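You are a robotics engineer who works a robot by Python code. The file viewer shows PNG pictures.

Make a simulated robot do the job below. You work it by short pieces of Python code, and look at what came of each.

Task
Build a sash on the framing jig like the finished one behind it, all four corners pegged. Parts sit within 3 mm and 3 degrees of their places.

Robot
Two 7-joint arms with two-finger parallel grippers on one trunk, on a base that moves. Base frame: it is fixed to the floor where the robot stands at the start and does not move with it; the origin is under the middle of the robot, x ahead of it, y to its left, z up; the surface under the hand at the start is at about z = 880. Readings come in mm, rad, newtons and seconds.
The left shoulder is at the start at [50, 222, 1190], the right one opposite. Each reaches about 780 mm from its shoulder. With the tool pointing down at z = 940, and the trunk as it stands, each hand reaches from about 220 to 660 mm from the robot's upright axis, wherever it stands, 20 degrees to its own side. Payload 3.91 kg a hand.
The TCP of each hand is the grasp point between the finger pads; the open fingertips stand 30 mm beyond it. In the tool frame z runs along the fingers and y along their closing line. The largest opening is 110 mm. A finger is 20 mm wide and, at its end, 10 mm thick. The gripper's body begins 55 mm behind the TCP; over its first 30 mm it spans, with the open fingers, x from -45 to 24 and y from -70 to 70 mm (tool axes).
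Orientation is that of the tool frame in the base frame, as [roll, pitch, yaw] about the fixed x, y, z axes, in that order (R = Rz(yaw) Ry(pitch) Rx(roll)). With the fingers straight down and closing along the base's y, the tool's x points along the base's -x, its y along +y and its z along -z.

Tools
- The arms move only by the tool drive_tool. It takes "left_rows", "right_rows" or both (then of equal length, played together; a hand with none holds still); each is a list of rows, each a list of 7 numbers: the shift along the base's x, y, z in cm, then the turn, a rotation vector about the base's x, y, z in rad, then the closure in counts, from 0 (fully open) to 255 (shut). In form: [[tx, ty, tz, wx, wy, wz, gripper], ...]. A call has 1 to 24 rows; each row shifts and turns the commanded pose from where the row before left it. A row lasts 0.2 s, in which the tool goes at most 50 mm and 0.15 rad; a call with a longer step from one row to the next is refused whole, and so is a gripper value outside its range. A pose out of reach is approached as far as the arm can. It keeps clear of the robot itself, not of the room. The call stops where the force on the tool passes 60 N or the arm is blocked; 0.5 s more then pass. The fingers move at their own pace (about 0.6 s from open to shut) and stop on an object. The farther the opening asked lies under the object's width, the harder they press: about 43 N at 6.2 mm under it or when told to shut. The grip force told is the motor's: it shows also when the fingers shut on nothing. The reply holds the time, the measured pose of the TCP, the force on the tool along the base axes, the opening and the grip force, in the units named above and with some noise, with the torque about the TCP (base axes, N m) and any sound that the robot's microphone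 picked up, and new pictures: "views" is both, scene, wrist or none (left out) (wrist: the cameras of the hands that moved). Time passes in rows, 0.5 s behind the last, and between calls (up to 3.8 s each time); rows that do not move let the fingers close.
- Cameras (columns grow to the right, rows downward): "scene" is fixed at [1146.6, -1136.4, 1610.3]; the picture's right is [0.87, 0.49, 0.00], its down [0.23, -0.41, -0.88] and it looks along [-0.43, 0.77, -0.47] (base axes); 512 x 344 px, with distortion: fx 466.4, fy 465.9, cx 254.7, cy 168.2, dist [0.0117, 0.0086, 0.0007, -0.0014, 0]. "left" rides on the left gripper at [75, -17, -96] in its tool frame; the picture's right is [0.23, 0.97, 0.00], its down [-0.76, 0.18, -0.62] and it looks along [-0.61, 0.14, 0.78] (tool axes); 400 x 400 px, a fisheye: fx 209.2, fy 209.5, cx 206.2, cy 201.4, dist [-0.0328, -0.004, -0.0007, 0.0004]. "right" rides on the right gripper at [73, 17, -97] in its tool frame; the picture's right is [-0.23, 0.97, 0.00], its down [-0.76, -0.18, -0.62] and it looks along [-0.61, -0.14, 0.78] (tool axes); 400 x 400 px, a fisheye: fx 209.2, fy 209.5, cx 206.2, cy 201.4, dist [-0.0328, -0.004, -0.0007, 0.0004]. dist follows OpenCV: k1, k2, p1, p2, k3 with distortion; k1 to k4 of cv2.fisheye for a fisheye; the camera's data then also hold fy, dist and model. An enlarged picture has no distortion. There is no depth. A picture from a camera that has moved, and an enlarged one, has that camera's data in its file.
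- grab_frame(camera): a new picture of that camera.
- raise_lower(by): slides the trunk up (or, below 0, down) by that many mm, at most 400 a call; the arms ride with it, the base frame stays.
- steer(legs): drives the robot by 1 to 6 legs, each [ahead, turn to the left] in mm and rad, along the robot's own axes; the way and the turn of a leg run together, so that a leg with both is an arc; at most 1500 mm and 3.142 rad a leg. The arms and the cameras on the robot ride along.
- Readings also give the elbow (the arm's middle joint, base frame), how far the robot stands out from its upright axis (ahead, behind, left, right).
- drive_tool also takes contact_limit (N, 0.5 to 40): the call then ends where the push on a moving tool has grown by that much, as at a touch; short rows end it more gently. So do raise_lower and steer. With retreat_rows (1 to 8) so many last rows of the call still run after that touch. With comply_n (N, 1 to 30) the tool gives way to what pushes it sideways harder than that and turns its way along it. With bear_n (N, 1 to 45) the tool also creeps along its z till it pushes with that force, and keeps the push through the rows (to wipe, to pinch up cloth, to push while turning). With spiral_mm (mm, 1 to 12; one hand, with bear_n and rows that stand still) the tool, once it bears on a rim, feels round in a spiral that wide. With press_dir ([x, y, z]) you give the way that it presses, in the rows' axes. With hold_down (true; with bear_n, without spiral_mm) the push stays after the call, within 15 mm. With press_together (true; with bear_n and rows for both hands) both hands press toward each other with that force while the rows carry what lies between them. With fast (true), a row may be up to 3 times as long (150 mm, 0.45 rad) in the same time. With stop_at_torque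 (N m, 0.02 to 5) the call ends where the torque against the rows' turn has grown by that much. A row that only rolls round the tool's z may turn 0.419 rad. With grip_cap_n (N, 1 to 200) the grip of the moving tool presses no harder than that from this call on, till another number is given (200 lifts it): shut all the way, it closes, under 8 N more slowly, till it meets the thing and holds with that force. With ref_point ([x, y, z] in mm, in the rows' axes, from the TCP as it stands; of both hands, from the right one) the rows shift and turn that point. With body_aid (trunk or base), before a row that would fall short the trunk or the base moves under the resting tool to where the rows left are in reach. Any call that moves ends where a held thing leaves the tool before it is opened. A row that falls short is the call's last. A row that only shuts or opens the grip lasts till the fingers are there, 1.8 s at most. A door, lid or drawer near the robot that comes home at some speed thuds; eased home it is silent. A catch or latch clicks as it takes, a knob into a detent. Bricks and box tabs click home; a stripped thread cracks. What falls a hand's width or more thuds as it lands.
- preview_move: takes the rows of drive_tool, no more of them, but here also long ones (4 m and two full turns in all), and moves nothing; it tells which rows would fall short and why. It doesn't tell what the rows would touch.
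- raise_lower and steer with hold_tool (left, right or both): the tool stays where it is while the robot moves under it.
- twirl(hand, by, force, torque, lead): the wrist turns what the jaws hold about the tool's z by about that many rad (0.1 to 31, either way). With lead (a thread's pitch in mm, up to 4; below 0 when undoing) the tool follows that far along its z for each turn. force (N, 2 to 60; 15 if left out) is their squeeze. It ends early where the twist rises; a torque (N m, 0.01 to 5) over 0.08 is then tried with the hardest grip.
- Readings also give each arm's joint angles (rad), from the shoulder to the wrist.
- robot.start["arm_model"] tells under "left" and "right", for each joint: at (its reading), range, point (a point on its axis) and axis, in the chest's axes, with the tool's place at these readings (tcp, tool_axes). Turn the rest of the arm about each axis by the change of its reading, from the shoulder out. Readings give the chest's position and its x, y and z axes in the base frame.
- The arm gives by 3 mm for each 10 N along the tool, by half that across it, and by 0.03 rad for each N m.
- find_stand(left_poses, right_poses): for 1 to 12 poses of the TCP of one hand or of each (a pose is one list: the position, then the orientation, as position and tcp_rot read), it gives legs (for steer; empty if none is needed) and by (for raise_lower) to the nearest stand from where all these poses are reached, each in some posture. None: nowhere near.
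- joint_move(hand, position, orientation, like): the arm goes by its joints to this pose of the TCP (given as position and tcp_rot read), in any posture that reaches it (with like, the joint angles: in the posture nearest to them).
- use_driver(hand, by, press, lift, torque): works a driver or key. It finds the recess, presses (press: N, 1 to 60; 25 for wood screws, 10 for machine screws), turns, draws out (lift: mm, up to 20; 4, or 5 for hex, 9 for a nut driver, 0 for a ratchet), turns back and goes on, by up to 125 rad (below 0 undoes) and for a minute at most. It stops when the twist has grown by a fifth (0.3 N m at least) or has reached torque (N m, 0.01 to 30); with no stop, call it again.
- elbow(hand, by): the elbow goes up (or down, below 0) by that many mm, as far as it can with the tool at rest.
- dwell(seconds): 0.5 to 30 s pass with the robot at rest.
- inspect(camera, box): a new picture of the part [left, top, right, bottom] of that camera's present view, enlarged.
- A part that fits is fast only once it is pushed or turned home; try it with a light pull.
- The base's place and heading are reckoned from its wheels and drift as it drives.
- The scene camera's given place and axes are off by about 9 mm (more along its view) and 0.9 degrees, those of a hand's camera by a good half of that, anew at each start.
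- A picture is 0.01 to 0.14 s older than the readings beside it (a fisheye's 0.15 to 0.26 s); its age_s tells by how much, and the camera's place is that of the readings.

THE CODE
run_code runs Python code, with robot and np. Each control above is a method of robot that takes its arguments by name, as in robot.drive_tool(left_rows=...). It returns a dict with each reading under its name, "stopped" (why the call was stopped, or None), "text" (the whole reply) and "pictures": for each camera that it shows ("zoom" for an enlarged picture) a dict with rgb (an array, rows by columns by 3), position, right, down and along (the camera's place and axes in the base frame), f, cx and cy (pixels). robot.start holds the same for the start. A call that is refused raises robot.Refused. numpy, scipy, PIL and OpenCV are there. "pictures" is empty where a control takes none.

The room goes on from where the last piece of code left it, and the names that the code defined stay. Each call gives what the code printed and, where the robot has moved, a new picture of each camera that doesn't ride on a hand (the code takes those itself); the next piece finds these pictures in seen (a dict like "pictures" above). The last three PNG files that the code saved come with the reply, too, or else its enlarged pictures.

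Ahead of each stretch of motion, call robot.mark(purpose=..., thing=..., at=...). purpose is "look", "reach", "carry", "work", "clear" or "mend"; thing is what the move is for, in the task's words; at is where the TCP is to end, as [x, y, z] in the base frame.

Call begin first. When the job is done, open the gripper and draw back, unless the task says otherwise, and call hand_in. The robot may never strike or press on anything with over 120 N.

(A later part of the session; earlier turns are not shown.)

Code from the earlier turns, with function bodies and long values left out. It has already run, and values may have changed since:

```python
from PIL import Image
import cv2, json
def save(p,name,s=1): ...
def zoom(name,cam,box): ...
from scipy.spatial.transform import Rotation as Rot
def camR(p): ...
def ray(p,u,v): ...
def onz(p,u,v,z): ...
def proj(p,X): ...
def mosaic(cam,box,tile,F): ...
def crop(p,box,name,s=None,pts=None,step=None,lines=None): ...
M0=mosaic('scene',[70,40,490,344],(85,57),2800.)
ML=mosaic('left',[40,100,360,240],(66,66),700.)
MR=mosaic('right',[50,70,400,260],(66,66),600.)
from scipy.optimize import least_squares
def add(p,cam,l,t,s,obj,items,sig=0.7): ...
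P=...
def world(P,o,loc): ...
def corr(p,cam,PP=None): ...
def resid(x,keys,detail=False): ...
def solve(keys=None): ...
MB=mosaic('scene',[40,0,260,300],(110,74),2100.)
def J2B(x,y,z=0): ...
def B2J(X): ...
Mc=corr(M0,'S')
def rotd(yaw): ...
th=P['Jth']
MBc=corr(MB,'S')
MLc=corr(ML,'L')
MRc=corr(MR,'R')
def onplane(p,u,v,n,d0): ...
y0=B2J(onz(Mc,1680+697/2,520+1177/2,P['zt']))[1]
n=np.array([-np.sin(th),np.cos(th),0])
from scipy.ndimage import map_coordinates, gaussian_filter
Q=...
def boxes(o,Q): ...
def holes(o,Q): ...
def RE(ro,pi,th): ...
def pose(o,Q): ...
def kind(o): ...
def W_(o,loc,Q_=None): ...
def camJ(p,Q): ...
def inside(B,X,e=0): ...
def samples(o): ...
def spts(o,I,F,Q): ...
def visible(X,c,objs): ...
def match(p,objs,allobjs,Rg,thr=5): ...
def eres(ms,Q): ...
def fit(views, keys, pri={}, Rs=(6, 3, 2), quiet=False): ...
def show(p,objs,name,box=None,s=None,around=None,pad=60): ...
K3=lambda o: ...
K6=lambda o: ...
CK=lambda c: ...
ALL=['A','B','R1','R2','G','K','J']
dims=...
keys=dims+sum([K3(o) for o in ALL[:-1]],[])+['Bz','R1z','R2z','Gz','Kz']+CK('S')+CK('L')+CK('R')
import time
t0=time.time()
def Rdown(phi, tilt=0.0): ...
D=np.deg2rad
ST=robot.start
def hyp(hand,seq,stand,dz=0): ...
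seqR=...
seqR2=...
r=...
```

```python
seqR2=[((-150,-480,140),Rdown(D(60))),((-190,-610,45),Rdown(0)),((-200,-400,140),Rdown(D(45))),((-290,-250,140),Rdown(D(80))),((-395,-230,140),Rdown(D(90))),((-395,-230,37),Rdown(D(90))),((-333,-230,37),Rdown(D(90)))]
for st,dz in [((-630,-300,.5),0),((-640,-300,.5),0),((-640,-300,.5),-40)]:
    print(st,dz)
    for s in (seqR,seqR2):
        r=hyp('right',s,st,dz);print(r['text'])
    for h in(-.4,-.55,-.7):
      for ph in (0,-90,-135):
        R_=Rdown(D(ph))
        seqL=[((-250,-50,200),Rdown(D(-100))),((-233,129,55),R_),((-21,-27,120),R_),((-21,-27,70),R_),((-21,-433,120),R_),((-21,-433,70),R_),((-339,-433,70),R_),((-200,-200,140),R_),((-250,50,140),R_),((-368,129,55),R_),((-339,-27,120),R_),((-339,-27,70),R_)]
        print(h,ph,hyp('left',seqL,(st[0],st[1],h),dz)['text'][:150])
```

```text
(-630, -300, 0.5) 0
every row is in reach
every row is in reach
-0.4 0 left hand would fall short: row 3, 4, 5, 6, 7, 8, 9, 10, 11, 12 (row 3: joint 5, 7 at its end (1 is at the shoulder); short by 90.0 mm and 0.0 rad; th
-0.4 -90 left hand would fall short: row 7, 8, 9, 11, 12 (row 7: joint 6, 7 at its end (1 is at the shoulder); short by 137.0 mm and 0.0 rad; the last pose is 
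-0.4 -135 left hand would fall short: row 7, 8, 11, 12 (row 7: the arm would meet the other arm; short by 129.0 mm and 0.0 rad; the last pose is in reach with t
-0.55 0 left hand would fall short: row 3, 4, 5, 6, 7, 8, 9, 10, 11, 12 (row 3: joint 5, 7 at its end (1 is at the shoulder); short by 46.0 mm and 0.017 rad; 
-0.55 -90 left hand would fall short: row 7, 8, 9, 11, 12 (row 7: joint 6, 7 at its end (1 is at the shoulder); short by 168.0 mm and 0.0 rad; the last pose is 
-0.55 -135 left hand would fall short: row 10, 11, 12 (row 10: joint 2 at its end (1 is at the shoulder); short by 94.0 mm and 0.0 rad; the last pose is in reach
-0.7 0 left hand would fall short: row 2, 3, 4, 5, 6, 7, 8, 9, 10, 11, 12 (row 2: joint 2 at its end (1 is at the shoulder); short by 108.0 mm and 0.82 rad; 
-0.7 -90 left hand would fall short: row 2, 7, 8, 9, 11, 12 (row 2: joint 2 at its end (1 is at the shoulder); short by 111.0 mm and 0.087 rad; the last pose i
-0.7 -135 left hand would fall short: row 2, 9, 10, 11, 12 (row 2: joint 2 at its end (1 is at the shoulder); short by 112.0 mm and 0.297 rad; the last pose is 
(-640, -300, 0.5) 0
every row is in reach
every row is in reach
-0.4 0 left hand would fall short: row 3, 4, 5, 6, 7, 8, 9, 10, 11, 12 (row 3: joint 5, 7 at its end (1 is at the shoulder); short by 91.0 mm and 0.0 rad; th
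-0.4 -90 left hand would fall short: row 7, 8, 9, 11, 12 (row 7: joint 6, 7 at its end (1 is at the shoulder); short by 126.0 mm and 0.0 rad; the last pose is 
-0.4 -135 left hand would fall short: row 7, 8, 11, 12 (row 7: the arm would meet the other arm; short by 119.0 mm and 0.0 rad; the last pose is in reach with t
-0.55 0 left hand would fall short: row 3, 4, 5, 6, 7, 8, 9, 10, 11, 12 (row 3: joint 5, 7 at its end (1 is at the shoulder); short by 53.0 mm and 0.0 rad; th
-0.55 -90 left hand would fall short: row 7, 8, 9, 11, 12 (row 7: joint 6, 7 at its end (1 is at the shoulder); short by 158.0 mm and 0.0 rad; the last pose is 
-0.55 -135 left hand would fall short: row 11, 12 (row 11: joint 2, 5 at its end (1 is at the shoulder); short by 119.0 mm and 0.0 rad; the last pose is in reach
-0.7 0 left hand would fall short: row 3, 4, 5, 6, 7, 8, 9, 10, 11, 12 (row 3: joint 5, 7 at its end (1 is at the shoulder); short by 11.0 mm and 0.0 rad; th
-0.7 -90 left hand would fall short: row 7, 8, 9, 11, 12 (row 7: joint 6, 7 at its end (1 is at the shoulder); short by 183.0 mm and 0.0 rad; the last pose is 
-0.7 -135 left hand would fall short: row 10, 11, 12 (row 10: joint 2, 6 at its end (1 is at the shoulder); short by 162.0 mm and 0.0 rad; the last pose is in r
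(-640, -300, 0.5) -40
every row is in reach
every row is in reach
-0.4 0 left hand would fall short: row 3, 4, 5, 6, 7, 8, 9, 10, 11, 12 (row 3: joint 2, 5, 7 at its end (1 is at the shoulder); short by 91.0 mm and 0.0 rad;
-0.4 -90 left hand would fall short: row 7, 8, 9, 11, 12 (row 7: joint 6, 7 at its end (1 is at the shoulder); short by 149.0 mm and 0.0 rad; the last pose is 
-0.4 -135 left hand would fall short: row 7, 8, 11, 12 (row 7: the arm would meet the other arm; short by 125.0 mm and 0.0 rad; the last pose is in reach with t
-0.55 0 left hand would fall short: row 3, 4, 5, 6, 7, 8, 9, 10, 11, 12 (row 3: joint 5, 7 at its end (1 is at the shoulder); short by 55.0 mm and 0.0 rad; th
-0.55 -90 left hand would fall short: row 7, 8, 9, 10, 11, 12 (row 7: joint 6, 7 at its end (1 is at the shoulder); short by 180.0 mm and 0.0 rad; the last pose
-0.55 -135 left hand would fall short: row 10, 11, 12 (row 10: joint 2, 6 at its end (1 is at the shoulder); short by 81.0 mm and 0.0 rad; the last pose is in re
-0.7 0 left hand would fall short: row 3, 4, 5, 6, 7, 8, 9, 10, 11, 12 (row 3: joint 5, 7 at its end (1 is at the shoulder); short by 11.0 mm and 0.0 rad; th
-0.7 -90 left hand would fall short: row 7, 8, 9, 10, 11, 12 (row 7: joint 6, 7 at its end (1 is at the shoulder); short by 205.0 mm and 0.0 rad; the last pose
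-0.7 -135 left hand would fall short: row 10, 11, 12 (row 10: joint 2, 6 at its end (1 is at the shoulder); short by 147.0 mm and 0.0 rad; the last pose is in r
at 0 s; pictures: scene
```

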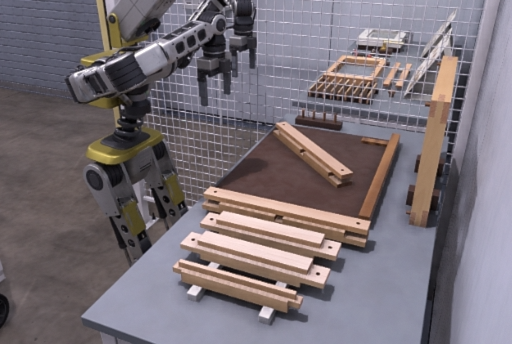

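```python
for st,dz in [((-635,-300,.5),0)]:
    for h in(-.35,-.45,-.55):
      for ph in (180,150,120):
        R_=Rdown(D(ph))
        seqL=[((-250,-50,200),Rdown(D(ph))),((-233,129,55),R_),((-21,-27,120),R_),((-21,-27,70),R_),((-21,-433,120),R_),((-21,-433,70),R_),((-200,-200,140),R_),((-250,50,140),R_),((-368,129,55),R_),((-339,-27,120),R_),((-339,-27,70),R_),((-220,-150,140),R_),((-339,-433,70),R_)]
        print(h,ph,hyp('left',seqL,(st[0],st[1],h),dz)['text'][:150])
```

```text
-0.35 180 left hand would fall short: row 6, 10, 11, 12 (row 6: the arm is stretched; short by 20.0 mm and 0.0 rad; another posture of the arm reaches the last 
-0.35 150 left hand would fall short: row 6, 10, 11, 12 (row 6: the arm is stretched; short by 20.0 mm and 0.0 rad; another posture of the arm reaches the last 
-0.35 120 left hand would fall short: row 10, 11, 12 (row 10: joint 4 at its end (1 is at the shoulder); short by 73.0 mm and 0.0 rad; another posture of the ar
-0.45 180 left hand would fall short: row 10, 11, 12, 13 (row 10: joint 4 at its end (1 is at the shoulder); short by 77.0 mm and 0.0 rad; another posture of th
-0.45 150 left hand would fall short: row 10, 11, 12, 13 (row 10: joint 4 at its end (1 is at the shoulder); short by 77.0 mm and 0.0 rad; another posture of th
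-0.45 120 left hand would fall short: row 10, 11, 12, 13 (row 10: joint 4 at its end (1 is at the shoulder); short by 77.0 mm and 0.0 rad; another posture of th
-0.55 180 left hand would fall short: row 9, 10, 11, 12, 13 (row 9: joint 2 at its end (1 is at the shoulder); short by 87.0 mm and 0.0 rad; another posture of 
-0.55 150 left hand would fall short: row 9, 10, 11, 12, 13 (row 9: joint 2 at its end (1 is at the shoulder); short by 84.0 mm and 0.0 rad; another posture of 
-0.55 120 left hand would fall short: row 9, 10, 11, 12, 13 (row 9: joint 2 at its end (1 is at the shoulder); short by 86.0 mm and 0.0 rad; another posture of
at 0 s; pictures: scene
```

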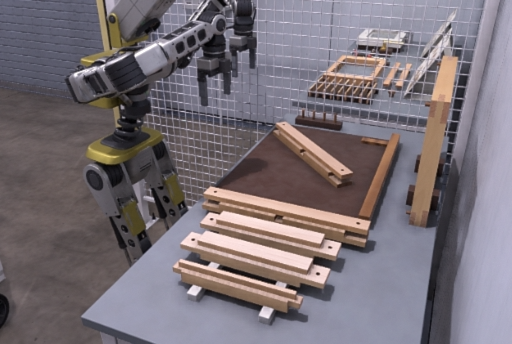

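```python
robot.mark(purpose='reach',thing='first stile of the sash',at=[float(v) for v in J2B(-248,-186,61)])
r=robot.steer(legs=[[231,0.612]]); print(r['text']); LAST=r
L=robot.grab_frame(camera='left'); R=robot.grab_frame(camera='right')
save(np.hstack([L['pictures']['left']['rgb'],R['pictures']['right']['rgb']]),'a.png',2)
```

```text
time_s: 2.2
left_position: [334.6, 451.9, 1183.1]
left_tcp_rot: [3.141, 0.001, -2.519]
left_ft_force: [-0.8, -0.3, 0.6]
left_moment: [0.02, -0.03, 0.0]
left_opening: 110.0
left_finger_force: 0.1
left_joint angles: [-0.244, 2.279, 0.663, 2.087, 2.321, -1.487, 0.813]
left_elbow: [47.5, 492.7, 1384.1]
right_position: [566.2, 260.7, 1183.9]
right_tcp_rot: [-3.141, 0.0, -2.519]
right_ft_force: [-0.1, -0.6, 0.0]
right_moment: [0.02, -0.03, -0.02]
right_opening: 110.3
right_finger_force: 0.1
right_joint angles: [1.92, 0.37, -1.4, 1.623, -1.216, 1.838, -1.812]
right_elbow: [652.0, -1.4, 1290.1]
trunk travel left (down, up): [-432.0, 51.0]
robot x, y, heading: [216.0, 65.5, 0.62]
stands out: [445.0, 293.0, 514.0, 373.0]
chest position: [213.1, 68.4, 1190.1]
chest axes: [[0.813, 0.5822, 0.0006], [-0.5822, 0.813, 0.0], [-0.0005, -0.0003, 1.0]]
at 2 s; pictures: scene, a.png
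```

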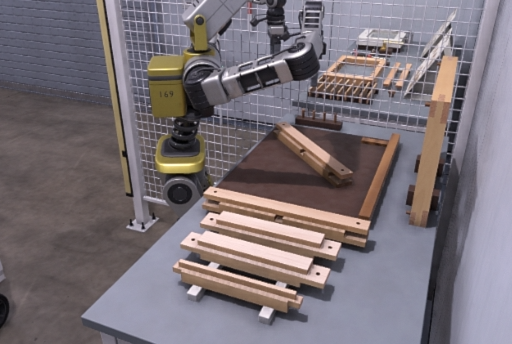

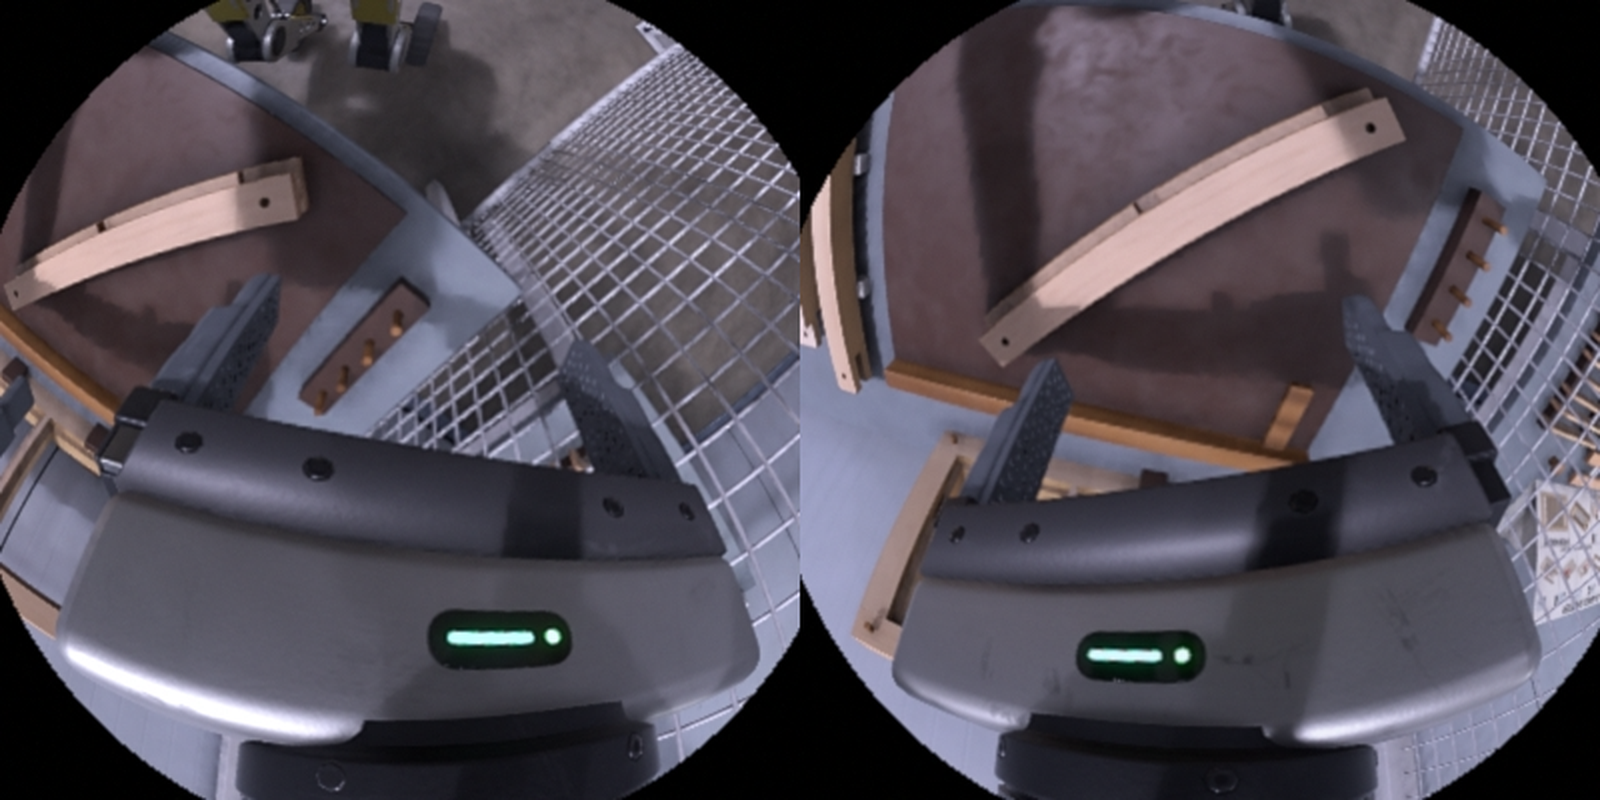

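```python
PICS={}; STAND='1'
for k in K6('s0'): Q[k.replace('s0','s1')]=Q[k]
def gmask(p,hand,r):
    Rt=RE(*r[hand+'_tcp_rot']);t=np.array(r[hand+'_position']);o=r[hand+'_opening']/2
    B=[[[-60,-75,-90],[27,75,-53]],[[-12,o-2,-55],[12,o+15,33]],[[-12,-o-15,-55],[12,-o+2,33]],[[-14,o-2,-55],[14,o+26,5]],[[-14,-o-26,-55],[14,-o+2,5]],[[-20,o-2,-55],[20,o+32,-38]],[[-20,-o-32,-55],[20,-o+2,-38]]]
    H,Wd=p['rgb'].shape[:2]; u,v=np.meshgrid(np.arange(0,Wd,4)+1.5,np.arange(0,H,4)+1.5)
    d=np.stack([(u-p['cx'])/p['f'],(v-p['cy'])/p['f'],np.ones_like(u)],-1)@camR(p).T@Rt; c=(p['position']-t)@Rt; m=np.ones(u.shape,bool)
    for b in np.array(B,float):
        t0=(b[0]-c)/d;t1=(b[1]-c)/d; lo=np.minimum(t0,t1).max(-1);hi=np.maximum(t0,t1).min(-1); m&=~((hi>lo)&(hi>0))
    return np.kron(m,np.ones((4,4),bool))[:H,:Wd]
def hand_pic(hand,name,box=(25,20,385,250),F=700.,tile=80):
    p=mosaic(hand,box,(tile,tile),F)
    # clip to a sane field
    l=int(max(0,p['cx']-1.5*F));t=int(max(0,p['cy']-1.4*F));r=int(p['cx']+1.5*F)
    p['rgb']=p['rgb'][t:,l:r].copy();p['cx']-=l;p['cy']-=t
    p.update(cam=hand[0].upper(),stand=STAND,name=name,read={k:v for k,v in LAST.items() if k!='pictures'}); p['mask']=gmask(p,hand,LAST); PICS[name]=p; return p
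def scene_pic(name,box=(160,105,410,330)):
    p=mosaic('scene',box,(85,57),2800.); p.update(cam='S',stand='S',name=name); PICS[name]=p; return p
t0=time.time()
L1=hand_pic('left','L1'); R1p=hand_pic('right','R1p'); print(time.time()-t0)
show(L1,ALL,'a.png'); show(R1p,ALL,'b.png')
p=zoom('c','left',[0,170,70,260])
for p,h,r in [(ML,'left',ST),(L1,'left',LAST),(MR,'right',ST),(R1p,'right',LAST)]:
    Rt=RE(*r[h+'_tcp_rot']); print(((p['position']-r[h+'_position'])@Rt).round(2), Rot.from_matrix(Rt.T@camR(p)).as_rotvec().round(4))
```

```text
32.66283130645752
[ 74.99 -17.38 -94.99] [-0.57   -0.4515  1.2856]
[ 75.05 -17.52 -95.89] [-0.5673 -0.4507  1.2868]
[ 72.91  17.1  -97.11] [-0.4795 -0.6023  1.723 ]
[ 72.6   17.47 -96.91] [-0.4802 -0.6015  1.7252]
at 2 s; pictures: a.png, b.png, c.png
```

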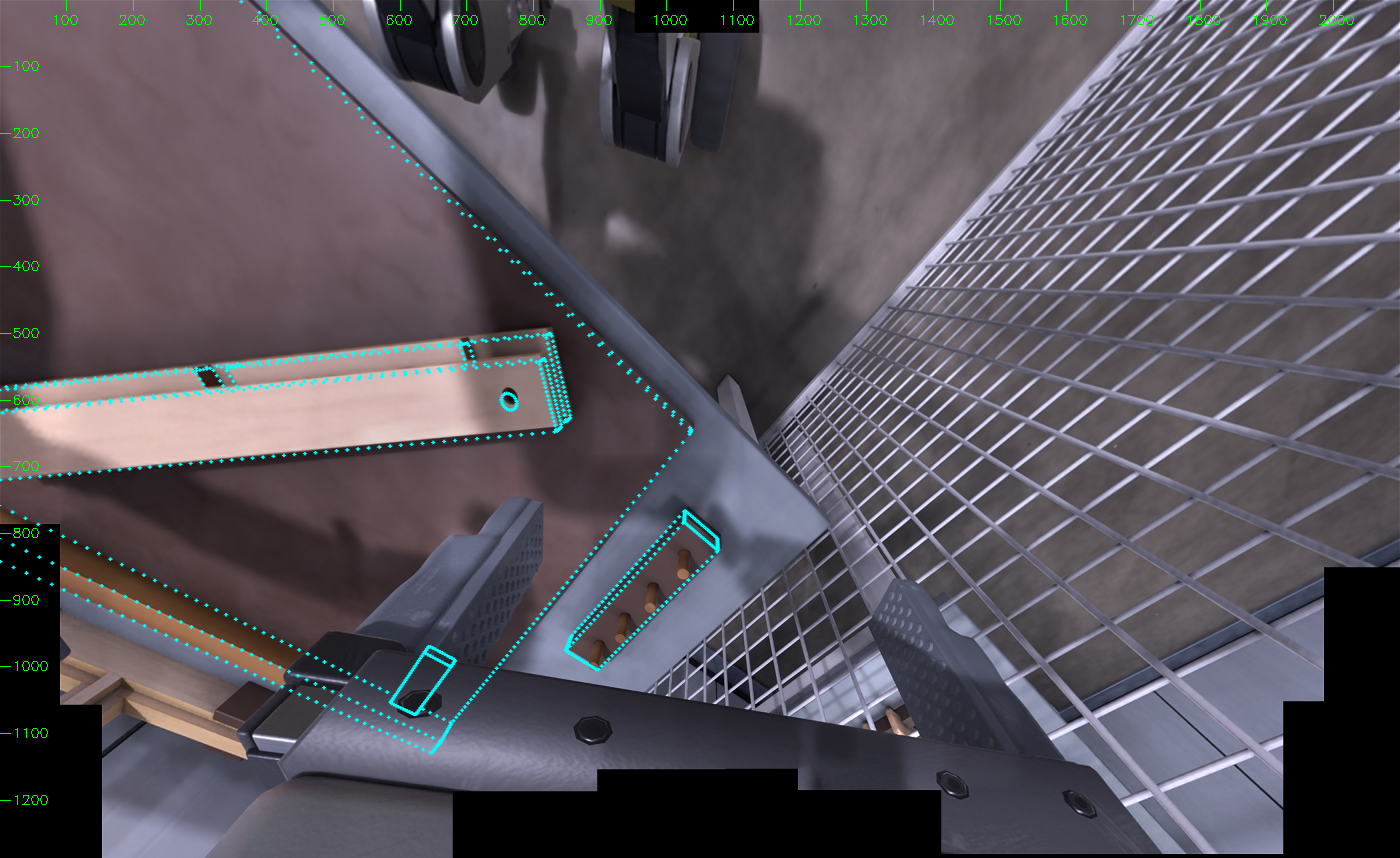

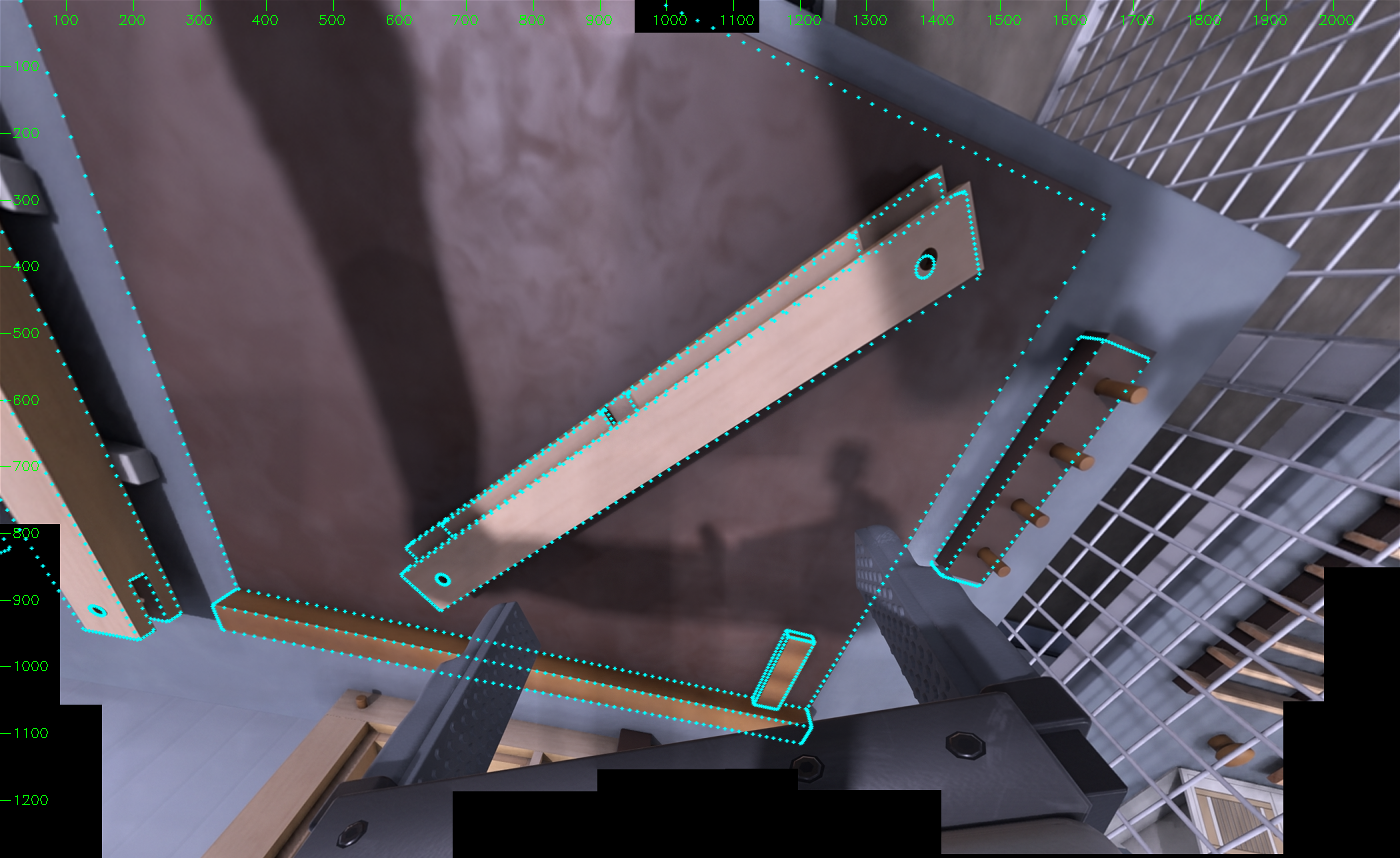

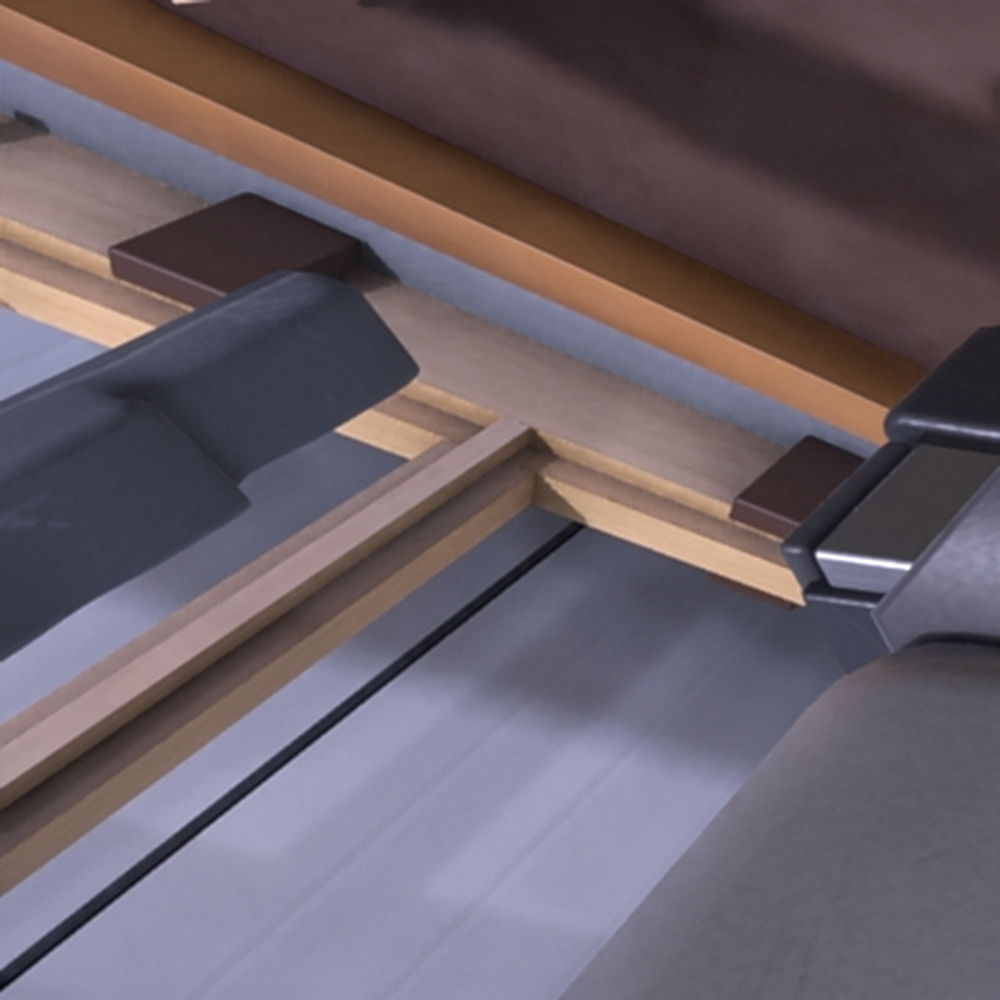

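```python
def EK(p,sp=.4,sr=.001):
    n=p['name'];pri={}
    for k in range(6): Q.setdefault(f'e{n}{k}',0.); pri[f'e{n}{k}']=(0,sp if k<3 else sr)
    return pri
fit([(L1,ALL),(R1p,ALL)],K3('s1'),Rs=(14,7,3))
pri={**EK(L1,1,.002),**EK(R1p,1,.002)}
fit([(L1,ALL),(R1p,ALL)],K3('s1')+list(pri),pri,Rs=(3,2))
from scipy.spatial.transform import Slerp
def toJ(X): R,t=pose('s'+STAND,Q); return (np.array(X,float)-t)@R
def toB(X): R,t=pose('s'+STAND,Q); return np.array(X,float)@R.T+t
def RS(): return pose('s'+STAND,Q)[0]
def cur(hand,r=None):
    r=r or LAST; return toJ(r[hand+'_position']),RS().T@RE(*r[hand+'_tcp_rot'])
def cnt(mm): return float(np.clip(255*(1-mm/110),0,255))
GR={'left':0.,'right':0.}
def mark(purpose,thing,X): robot.mark(purpose=purpose,thing=thing,at=[round(float(v),1) for v in toB(X)])
def rep(hand,r=None):
    r=r or LAST;X,R=cur(hand,r)
    print(hand,'t',r['time_s'],'X',X.round(1),'phi',round(np.degrees(np.arctan2(R[1,0],R[0,0])),2),'z',R[:2,2].round(4),'F',(np.array(r[hand+'_ft_force'])@RS()).round(1),'M',(np.array(r[hand+'_moment'])@RS()).round(2),'open',r[hand+'_opening'],'gf',r[hand+'_finger_force'],'stop',r['stopped'])
    print('   q',r[hand+'_joint angles'],'elbow',toJ(r[hand+'_elbow']).round(),'base',r['robot x, y, heading'],'chest z',r['chest position'][2],{k:v for k,v in r.items() if k not in ST})
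def plan(hand,wps,grip=None,v=45.,w=.14,rad=40,start=None,gspan=(0.,.6)):
    X0,R0=start or cur(hand); Xs=[X0];Rr=[R0]
    for X,R in wps: Xs.append(np.array(X,float));Rr.append(Rr[-1] if R is None else R)
    dur=[max(np.linalg.norm(b-a)/v,Rot.from_matrix(Rb@Ra.T).magnitude()/w,1e-3) for a,b,Ra,Rb in zip(Xs,Xs[1:],Rr,Rr[1:])]
    T=np.r_[0,np.cumsum(dur)]; sl=Slerp(T,Rot.from_matrix(np.array(Rr))); Xs=np.array(Xs)
    acc=min(1.5,T[-1]); n=int(np.ceil(T[-1]+acc)); n=max(n,2); tt=np.linspace(0,n,n*50+1); vel=np.minimum(1,np.minimum(tt,n-tt)/acc); s=np.cumsum(vel); s=(s-s[0])/(s[-1]-s[0])*T[-1]; s=s[::50].clip(0,T[-1])
    lin=lambda u:np.array([np.interp(u,T,Xs[:,k]) for k in range(3)]).T
    PX=lin(s)
    for i in range(1,len(T)-1):
        a=min(dur[i-1]*.5,rad/max(np.linalg.norm(Xs[i]-Xs[i-1]),1e-6)*dur[i-1]);b=min(dur[i]*.5,rad/max(np.linalg.norm(Xs[i+1]-Xs[i]),1e-6)*dur[i])
        k=(s>T[i]-a)&(s<T[i]+b);u=np.interp(s[k],[T[i]-a,T[i],T[i]+b],[0,.5,1])[:,None]
        PX[k]=(1-u)**2*lin(T[i]-a)+2*u*(1-u)*Xs[i]+u**2*lin(T[i]+b)
    PR=sl(s); g0=GR[hand];g1=g0 if grip is None else grip; rows=[]
    for i in range(n):
        g=g0+(g1-g0)*np.clip(((i+1)/n-gspan[0])/(gspan[1]-gspan[0]),0,1)
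        rows.append([float(x) for x in np.r_[RS()@(PX[i+1]-PX[i])/10,RS()@(PR[i+1]*PR[i].inv()).as_rotvec(),round(g)]])
    return rows
def run(hand,rows,**kw):
    global LAST
    for i in range(0,len(rows),24):
        LAST=robot.drive_tool(**{hand+'_rows':rows[i:i+24]},**kw); GR[hand]=rows[i:i+24][-1][6]
        if LAST['stopped']: break
    rep(hand); return LAST
def go(hand,wps,grip=None,v=45.,w=.14,rad=40,gspan=(0.,.6),start=None,**kw):
    rows=plan(hand,wps,grip,v,w,rad,start,gspan)
    pv=rows if len(rows)<=24 else [list(np.array(a[:3])+b[:3])+list((Rot.from_rotvec(b[3:6])*Rot.from_rotvec(a[3:6])).as_rotvec())+[b[6]] for a,b in zip(rows[::2],(rows+[[0]*6+[rows[-1][6]]])[1::2])]
    t=robot.preview_move(**{hand+'_rows':pv})['text']
    if 'every row' not in t: raise Exception(t)
    return run(hand,rows,**kw)
cA=W_('A',[0,-21,0]); phA=Q['Ath']+np.pi; print(cA,np.degrees(phA))
mark('reach','first stile of the sash',cA+[0,0,62])
go('right',[(cA+[0,0,125],Rdown(phA))],grip=cnt(66))
R2p=hand_pic('right','R2p'); show(R2p,ALL,'a.png')
```

```text
L1/A:366:1.43 L1/K:150:0.20 L1/J:128:0.49 R1p/A:441:0.32 R1p/B:136:0.24 R1p/K:84:1.72 R1p/J:373:0.99
s1x=809.50±0.03, s1y=441.56±0.03, s1th=0.1194±0.0001
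L1/A:334:0.26 L1/K:145:0.11 L1/J:126:0.20 R1p/A:423:0.19 R1p/B:136:0.12 R1p/K:84:0.26 R1p/J:368:0.29
s1x=809.38±0.74, s1y=440.07±0.92, s1th=0.1200±0.0014, eL10=0.46±0.73, eL11=-0.41±0.73, eL12=-2.37±0.23, eL13=-0.0016±0.0007, eL14=0.0001±0.0006, eL15=-0.0006±0.0014, eR1p0=-0.45±0.73, eR1p1=0.41±0.73, eR1p2=-1.16±0.07, eR1p3=-0.0042±0.0002, eR1p4=0.0003±0.0003, eR1p5=0.0006±0.0014
[-243.45467972 -181.16573726    0.        ] 136.57991215158452
right t 4.8 X [-243.  -180.1  124.8] phi 136.42 z [-0.0018 -0.0019] F [ 0.3 -0.5  1. ] M [ 0.01 -0.01 -0.01] open 66.0 gf 0.1 stop None
   q [1.731, 0.538, -1.733, 1.88, -1.461, 1.457, -0.557] elbow [-189. -459.  345.] base [216.4, 65.8, 0.62] chest z 1189.4 {"right joints allow a turn about the tool's z of": [3.84, -2.443]}
at 5 s; pictures: scene, a.png
```

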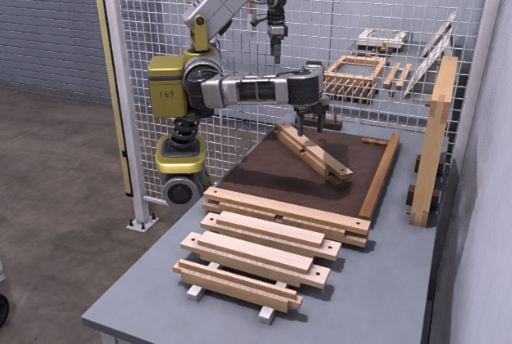

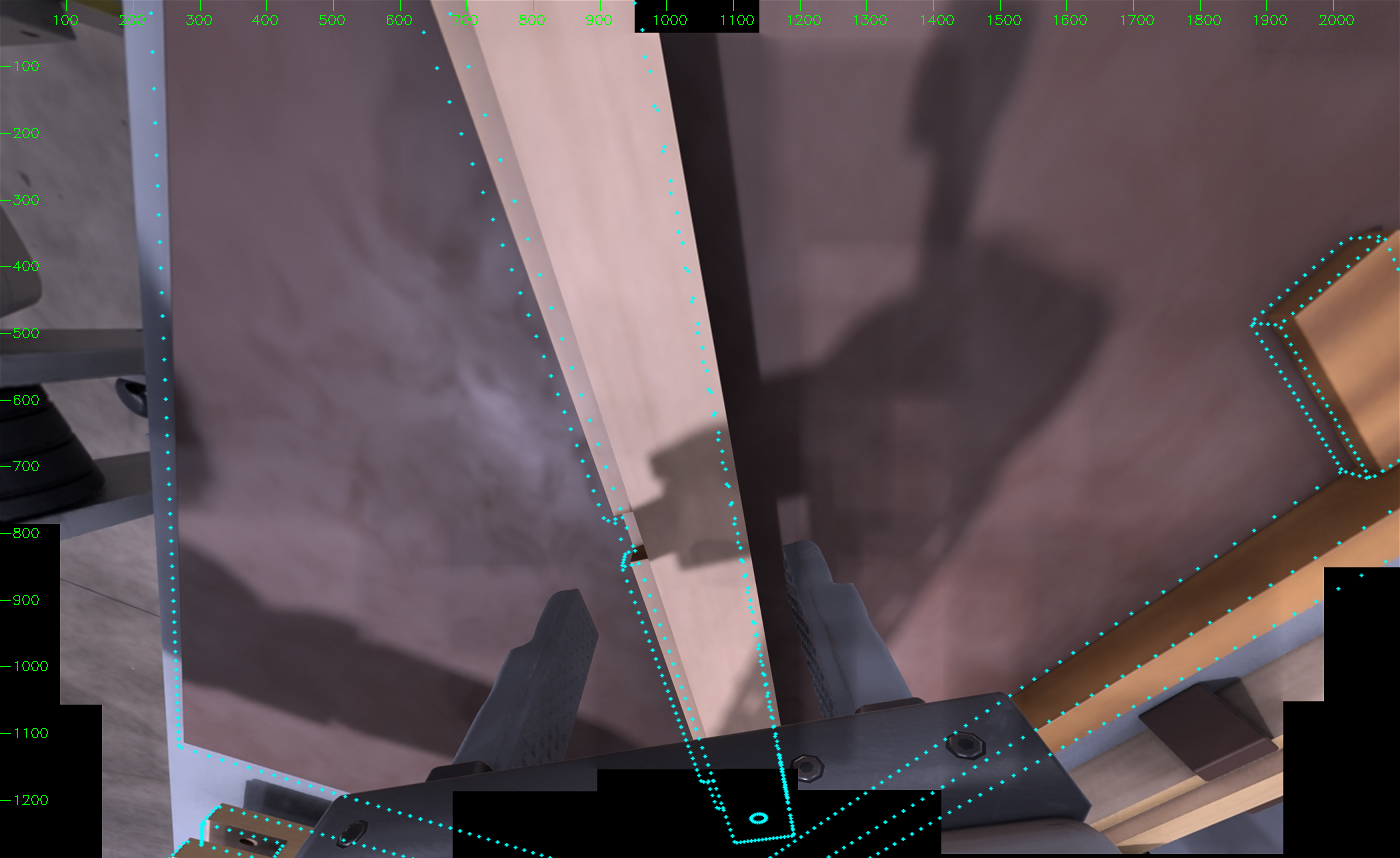

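```python
def locate(p,objs,allo=None,Rs=(20,10,5,3,2)):
    pri=EK(p,5,.01); fit([(p,objs,allo or objs)],list(pri),pri,Rs=Rs)
for p in (L1,R1p,R2p): locate(p,ALL)
show(R2p,ALL,'a.png')
crop(R1p,[620,740,1480,1200],'b.png',s=1.8,step=50)
crop(R2p,[620,740,1480,1200],'c.png',s=1.8,step=50)
```

```text
L1/A:327:0.26 L1/K:145:0.11 L1/J:126:0.27
eL10=0.36±0.24, eL11=-0.44±0.32, eL12=-2.55±0.25, eL13=-0.0015±0.0008, eL14=-0.0002±0.0007, eL15=-0.0006±0.0002
R1p/A:421:0.19 R1p/B:136:0.11 R1p/K:84:0.30 R1p/J:367:0.29
eR1p0=-0.47±0.14, eR1p1=0.46±0.11, eR1p2=-1.19±0.08, eR1p3=-0.0043±0.0002, eR1p4=0.0003±0.0003, eR1p5=0.0006±0.0001
R2p/A:119:0.12 R2p/B:5:0.05 R2p/J:130:0.30
eR2p0=-1.65±0.11, eR2p1=-3.76±0.09, eR2p2=0.74±0.06, eR2p3=-0.0013±0.0004, eR2p4=0.0016±0.0004, eR2p5=0.0002±0.0002
at 5 s; pictures: a.png, b.png, c.png
```

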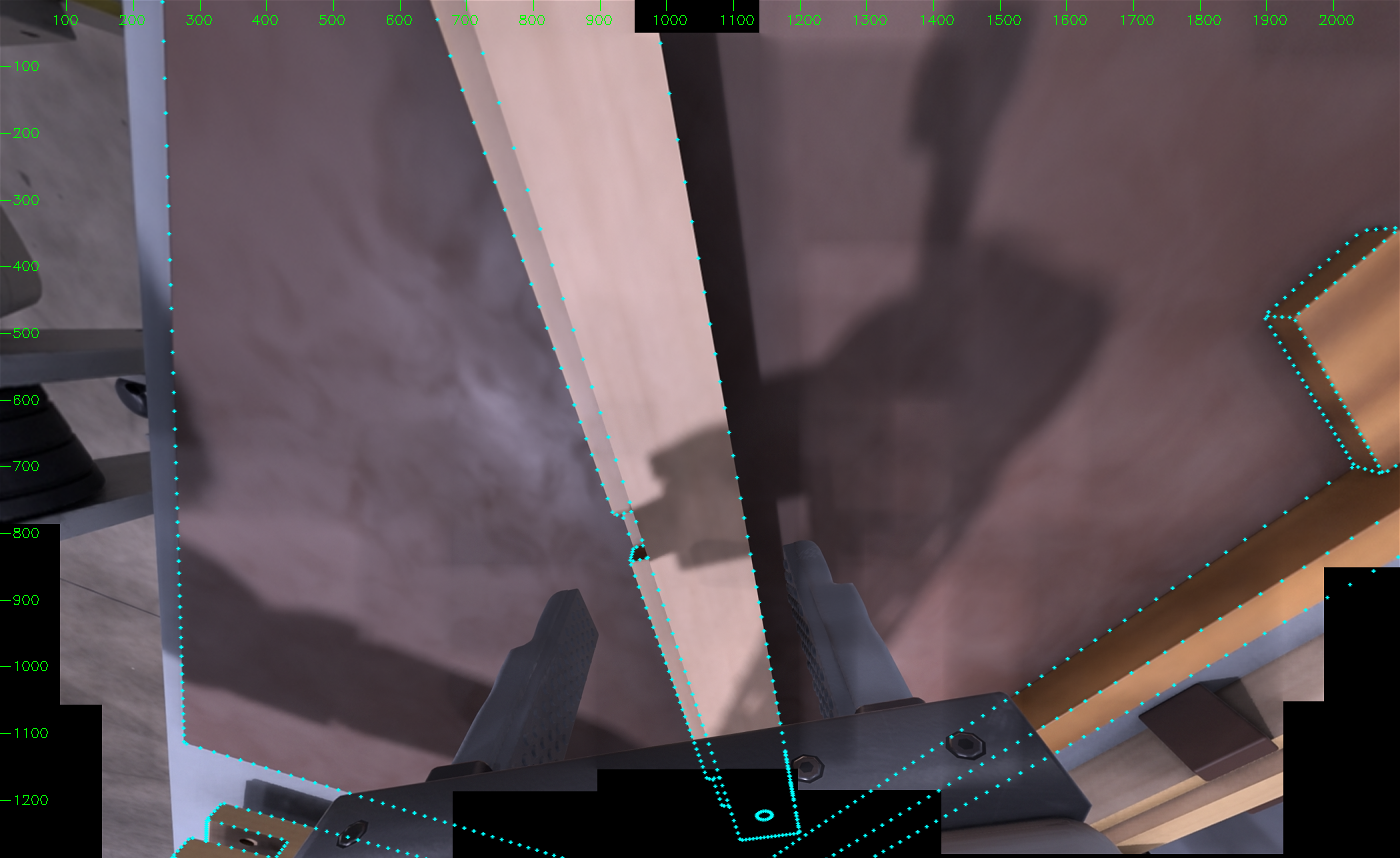

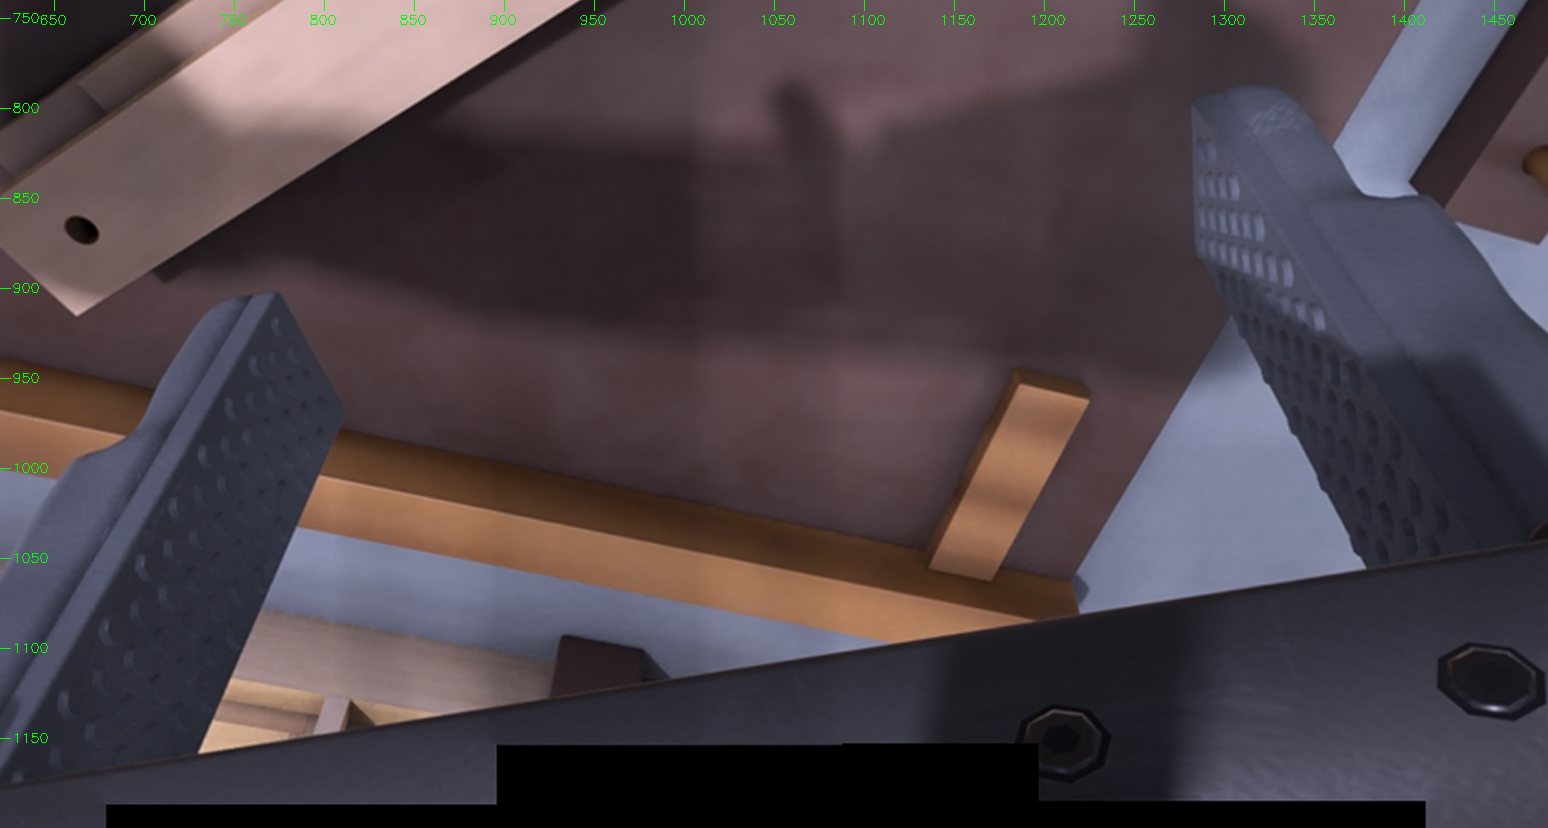

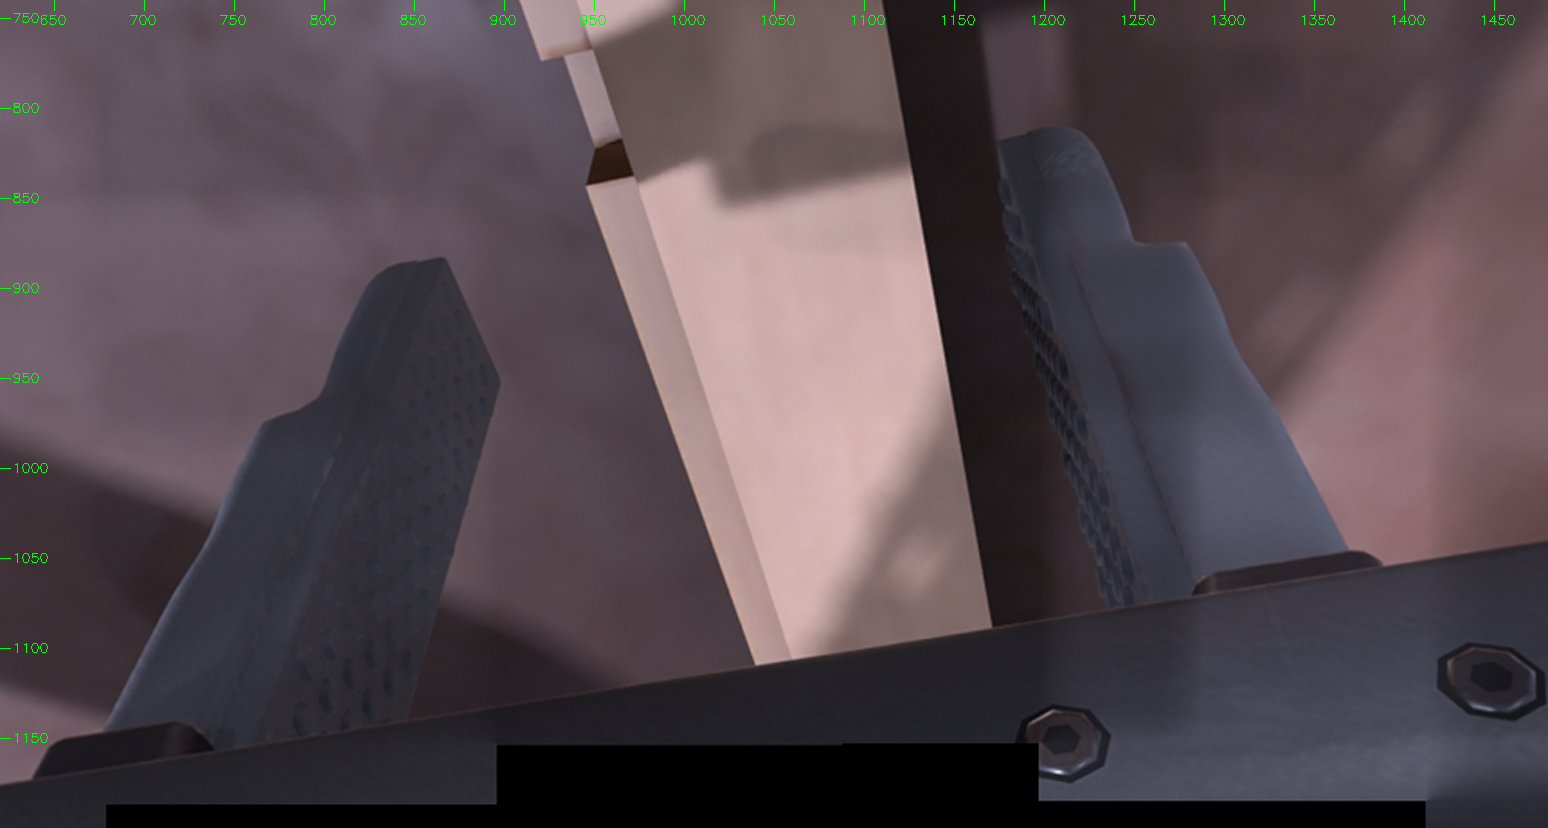

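```python
ML['read']=MR['read']={k:v for k,v in ST.items() if k!='pictures'}; PICS['ML']=ML;PICS['MR']=MR
def keep(p):
    c=camJ(p,Q); p['Tj']=(camR(c),c['position'])
for p in (ML,MR,L1,R1p,R2p): keep(p)
def mount(hand):
    ts=[];rs=[]
    for p in PICS.values():
        if p['cam']==hand[0].upper():
            r=p['read'];Rt=RE(*r[hand+'_tcp_rot']); ts.append((p['position']-r[hand+'_position'])@Rt); rs.append(Rt.T@camR(p))
    return Rot.from_matrix(np.array(rs)).mean().as_matrix(),np.mean(ts,0)
def camT(p,Q,mt=None):
    # camera in the tool frame
    hand='left' if p['cam']=='L' else 'right'; R,t=mt or mount(hand); d=np.array([Q[k] for k in CK(p['cam'])]); t=t+R@d[:3];R=R@Rot.from_rotvec(d[3:]).as_matrix()
    return dict(position=t,right=R[:,0],down=R[:,1],along=R[:,2],f=p['f'],cx=p['cx'],cy=p['cy'])
TIPS=[]
def addtips(p,l,t,s,items):
    for sx,sy,(X,Y) in items: TIPS.append((p,sx,sy,np.array([l+(X-(s-1)/2)/s,t+(Y-(s-1)/2)/s])))
addtips(R1p,620,740,1.8,[(1,-1,(279,292)),(-1,-1,(345,411)),(1,1,(1190,98)),(-1,1,(1196,252))])
addtips(R2p,620,740,1.8,[(1,-1,(444,257)),(-1,-1,(501,381)),(1,1,(997,141)),(-1,1,(1012,283))])
Q.update(tipw=10.,tipz=30.,tipo=0.)
def calib(verbose=True):
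    ps=[p for p in PICS.values() if 'Tj' in p]; stands=sorted({p['stand'] for p in ps}); mt={'L':mount('left'),'R':mount('right')}
    keys=CK('L')+CK('R')+['tipw','tipz','tipo']+sum([K6('s'+s) for s in stands],[])
    def f(x,det=False):
        q=dict(Q);q.update(zip(keys,x));r=[]
        for p in ps:
            c=camJ({**p,'name':None},q); dp=p['Tj'][1]-c['position']; dr=Rot.from_matrix(p['Tj'][0]@camR(c).T).as_rotvec()
            r+=list(dp/.45)+list(dr/.0013)
            if det:
                for k,v in enumerate(np.r_[dp,dr]): Q[f"e{p['name']}{k}"]=v
                if verbose: print(p['name'],dp.round(2),dr.round(4))
        for p,sx,sy,uv in TIPS:
            o=p['read'][('left' if p['cam']=='L' else 'right')+'_opening']/2+q['tipo']
            d=proj(camT(p,q,mt[p['cam']]),np.array([sx*q['tipw'],sy*o,q['tipz']]))[0]-uv; r+=list(d/1.2)
            if det and verbose: print(d.round(1),end=' ')
        for c in 'LR': r+=[q[k]/(3 if i<3 else .006) for i,k in enumerate(CK(c))]
        r+=[(q['tipz']-30)/.5,q['tipo']/.3]
        for s in stands: r+=[q[f's{s}ro']/.001,q[f's{s}pi']/.001,(q[f's{s}z']-q['s1z'])/.3]
        return np.array(r)
    res=least_squares(f,[Q[k] for k in keys],x_scale='jac',loss='soft_l1',f_scale=2); Q.update(zip(keys,res.x)); f(res.x,True)
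    sd=np.sqrt(np.diag(np.linalg.pinv(res.jac.T@res.jac))); print('\n',', '.join(f'{k}={Q[k]:.4f}±{s:.2g}' for k,s in zip(keys,sd)))
calib(); rep('right')
```

```text
L1 [ 0.33 -0.07 -0.74] [-0.0002  0.0004 -0.0003]
R1p [-0.07  0.78 -0.9 ] [-0.0012  0.0004  0.0006]
R2p [-0.25 -0.63  1.05] [-0.      0.0004  0.0002]
ML [-0.13  0.16  0.97] [-0.0002 -0.0005  0.0001]
MR [ 0.13 -0.16 -0.13] [ 0.001  -0.0019 -0.0003]
[-1.7 -0.8] [-1.1  0.7] [1.9 1.1] [ 0.4 -2.2] [ 1.4 -1. ] [0.9 0.3] [-1.9  0.3] [-0.1  0.4] 
 cL0=-5.7122±0.55, cL1=7.6215±0.87, cL2=-1.1360±1, cL3=-0.0008±0.0011, cL4=-0.0070±0.0018, cL5=0.0012±0.002, cR0=3.9277±0.27, cR1=0.5064±0.38, cR2=-5.9284±0.82, cR3=0.0071±0.00099, cR4=0.0074±0.0017, cR5=-0.0017±0.0018, tipw=9.5847±0.12, tipz=30.2150±0.51, tipo=-0.1455±0.21, s0x=816.1209±1.3, s0y=439.1672±1.2, s0z=888.6908±0.96, s0th=0.1140±0.0025, s0ro=-0.0002±0.00078, s0pi=-0.0004±0.00077, s1x=811.5162±0.67, s1y=441.9053±0.75, s1z=888.9446±0.95, s1th=0.1208±0.0024, s1ro=0.0013±0.00085, s1pi=0.0007±0.00076
right t 4.8 X [-245.6 -181.3  119. ] phi 136.38 z [-0.001  -0.0032] F [ 0.3 -0.5  1. ] M [ 0.01 -0.01 -0.01] open 66.0 gf 0.1 stop None
   q [1.731, 0.538, -1.733, 1.88, -1.461, 1.457, -0.557] elbow [-192. -460.  340.] base [216.4, 65.8, 0.62] chest z 1189.4 {"right joints allow a turn about the tool's z of": [3.84, -2.443]}
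at 5 s; pictures: none, as the robot has not moved
```

```python
mark('reach','first stile of the sash',cA+[0,0,62])
rows=plan('right',[(cA+[0.3,0.3,61],Rdown(phA))],v=25)
rows+=[[0]*6+[255]]
run('right',rows)
S1=scene_pic('S1',(260,100,410,220)); show(S1,ALL,'a.png')
R3p=hand_pic('right','R3p'); show(R3p,ALL,'b.png')
```

```text
right t 6.8 X [-244.1 -179.7   61.3] phi 136.72 z [0.0002 0.0055] F [1.2 0.7 0.9] M [-0.1   0.08  0.03] open 41.6 gf 42.8 stop None
   q [1.623, 0.529, -1.798, 1.864, -1.588, 1.361, -0.552] elbow [-188. -457.  312.] base [216.4, 65.8, 0.62] chest z 1189.4 {"right joints allow a turn about the tool's z of": [3.491, -2.443]}
at 7 s; pictures: scene, a.png, b.png
```

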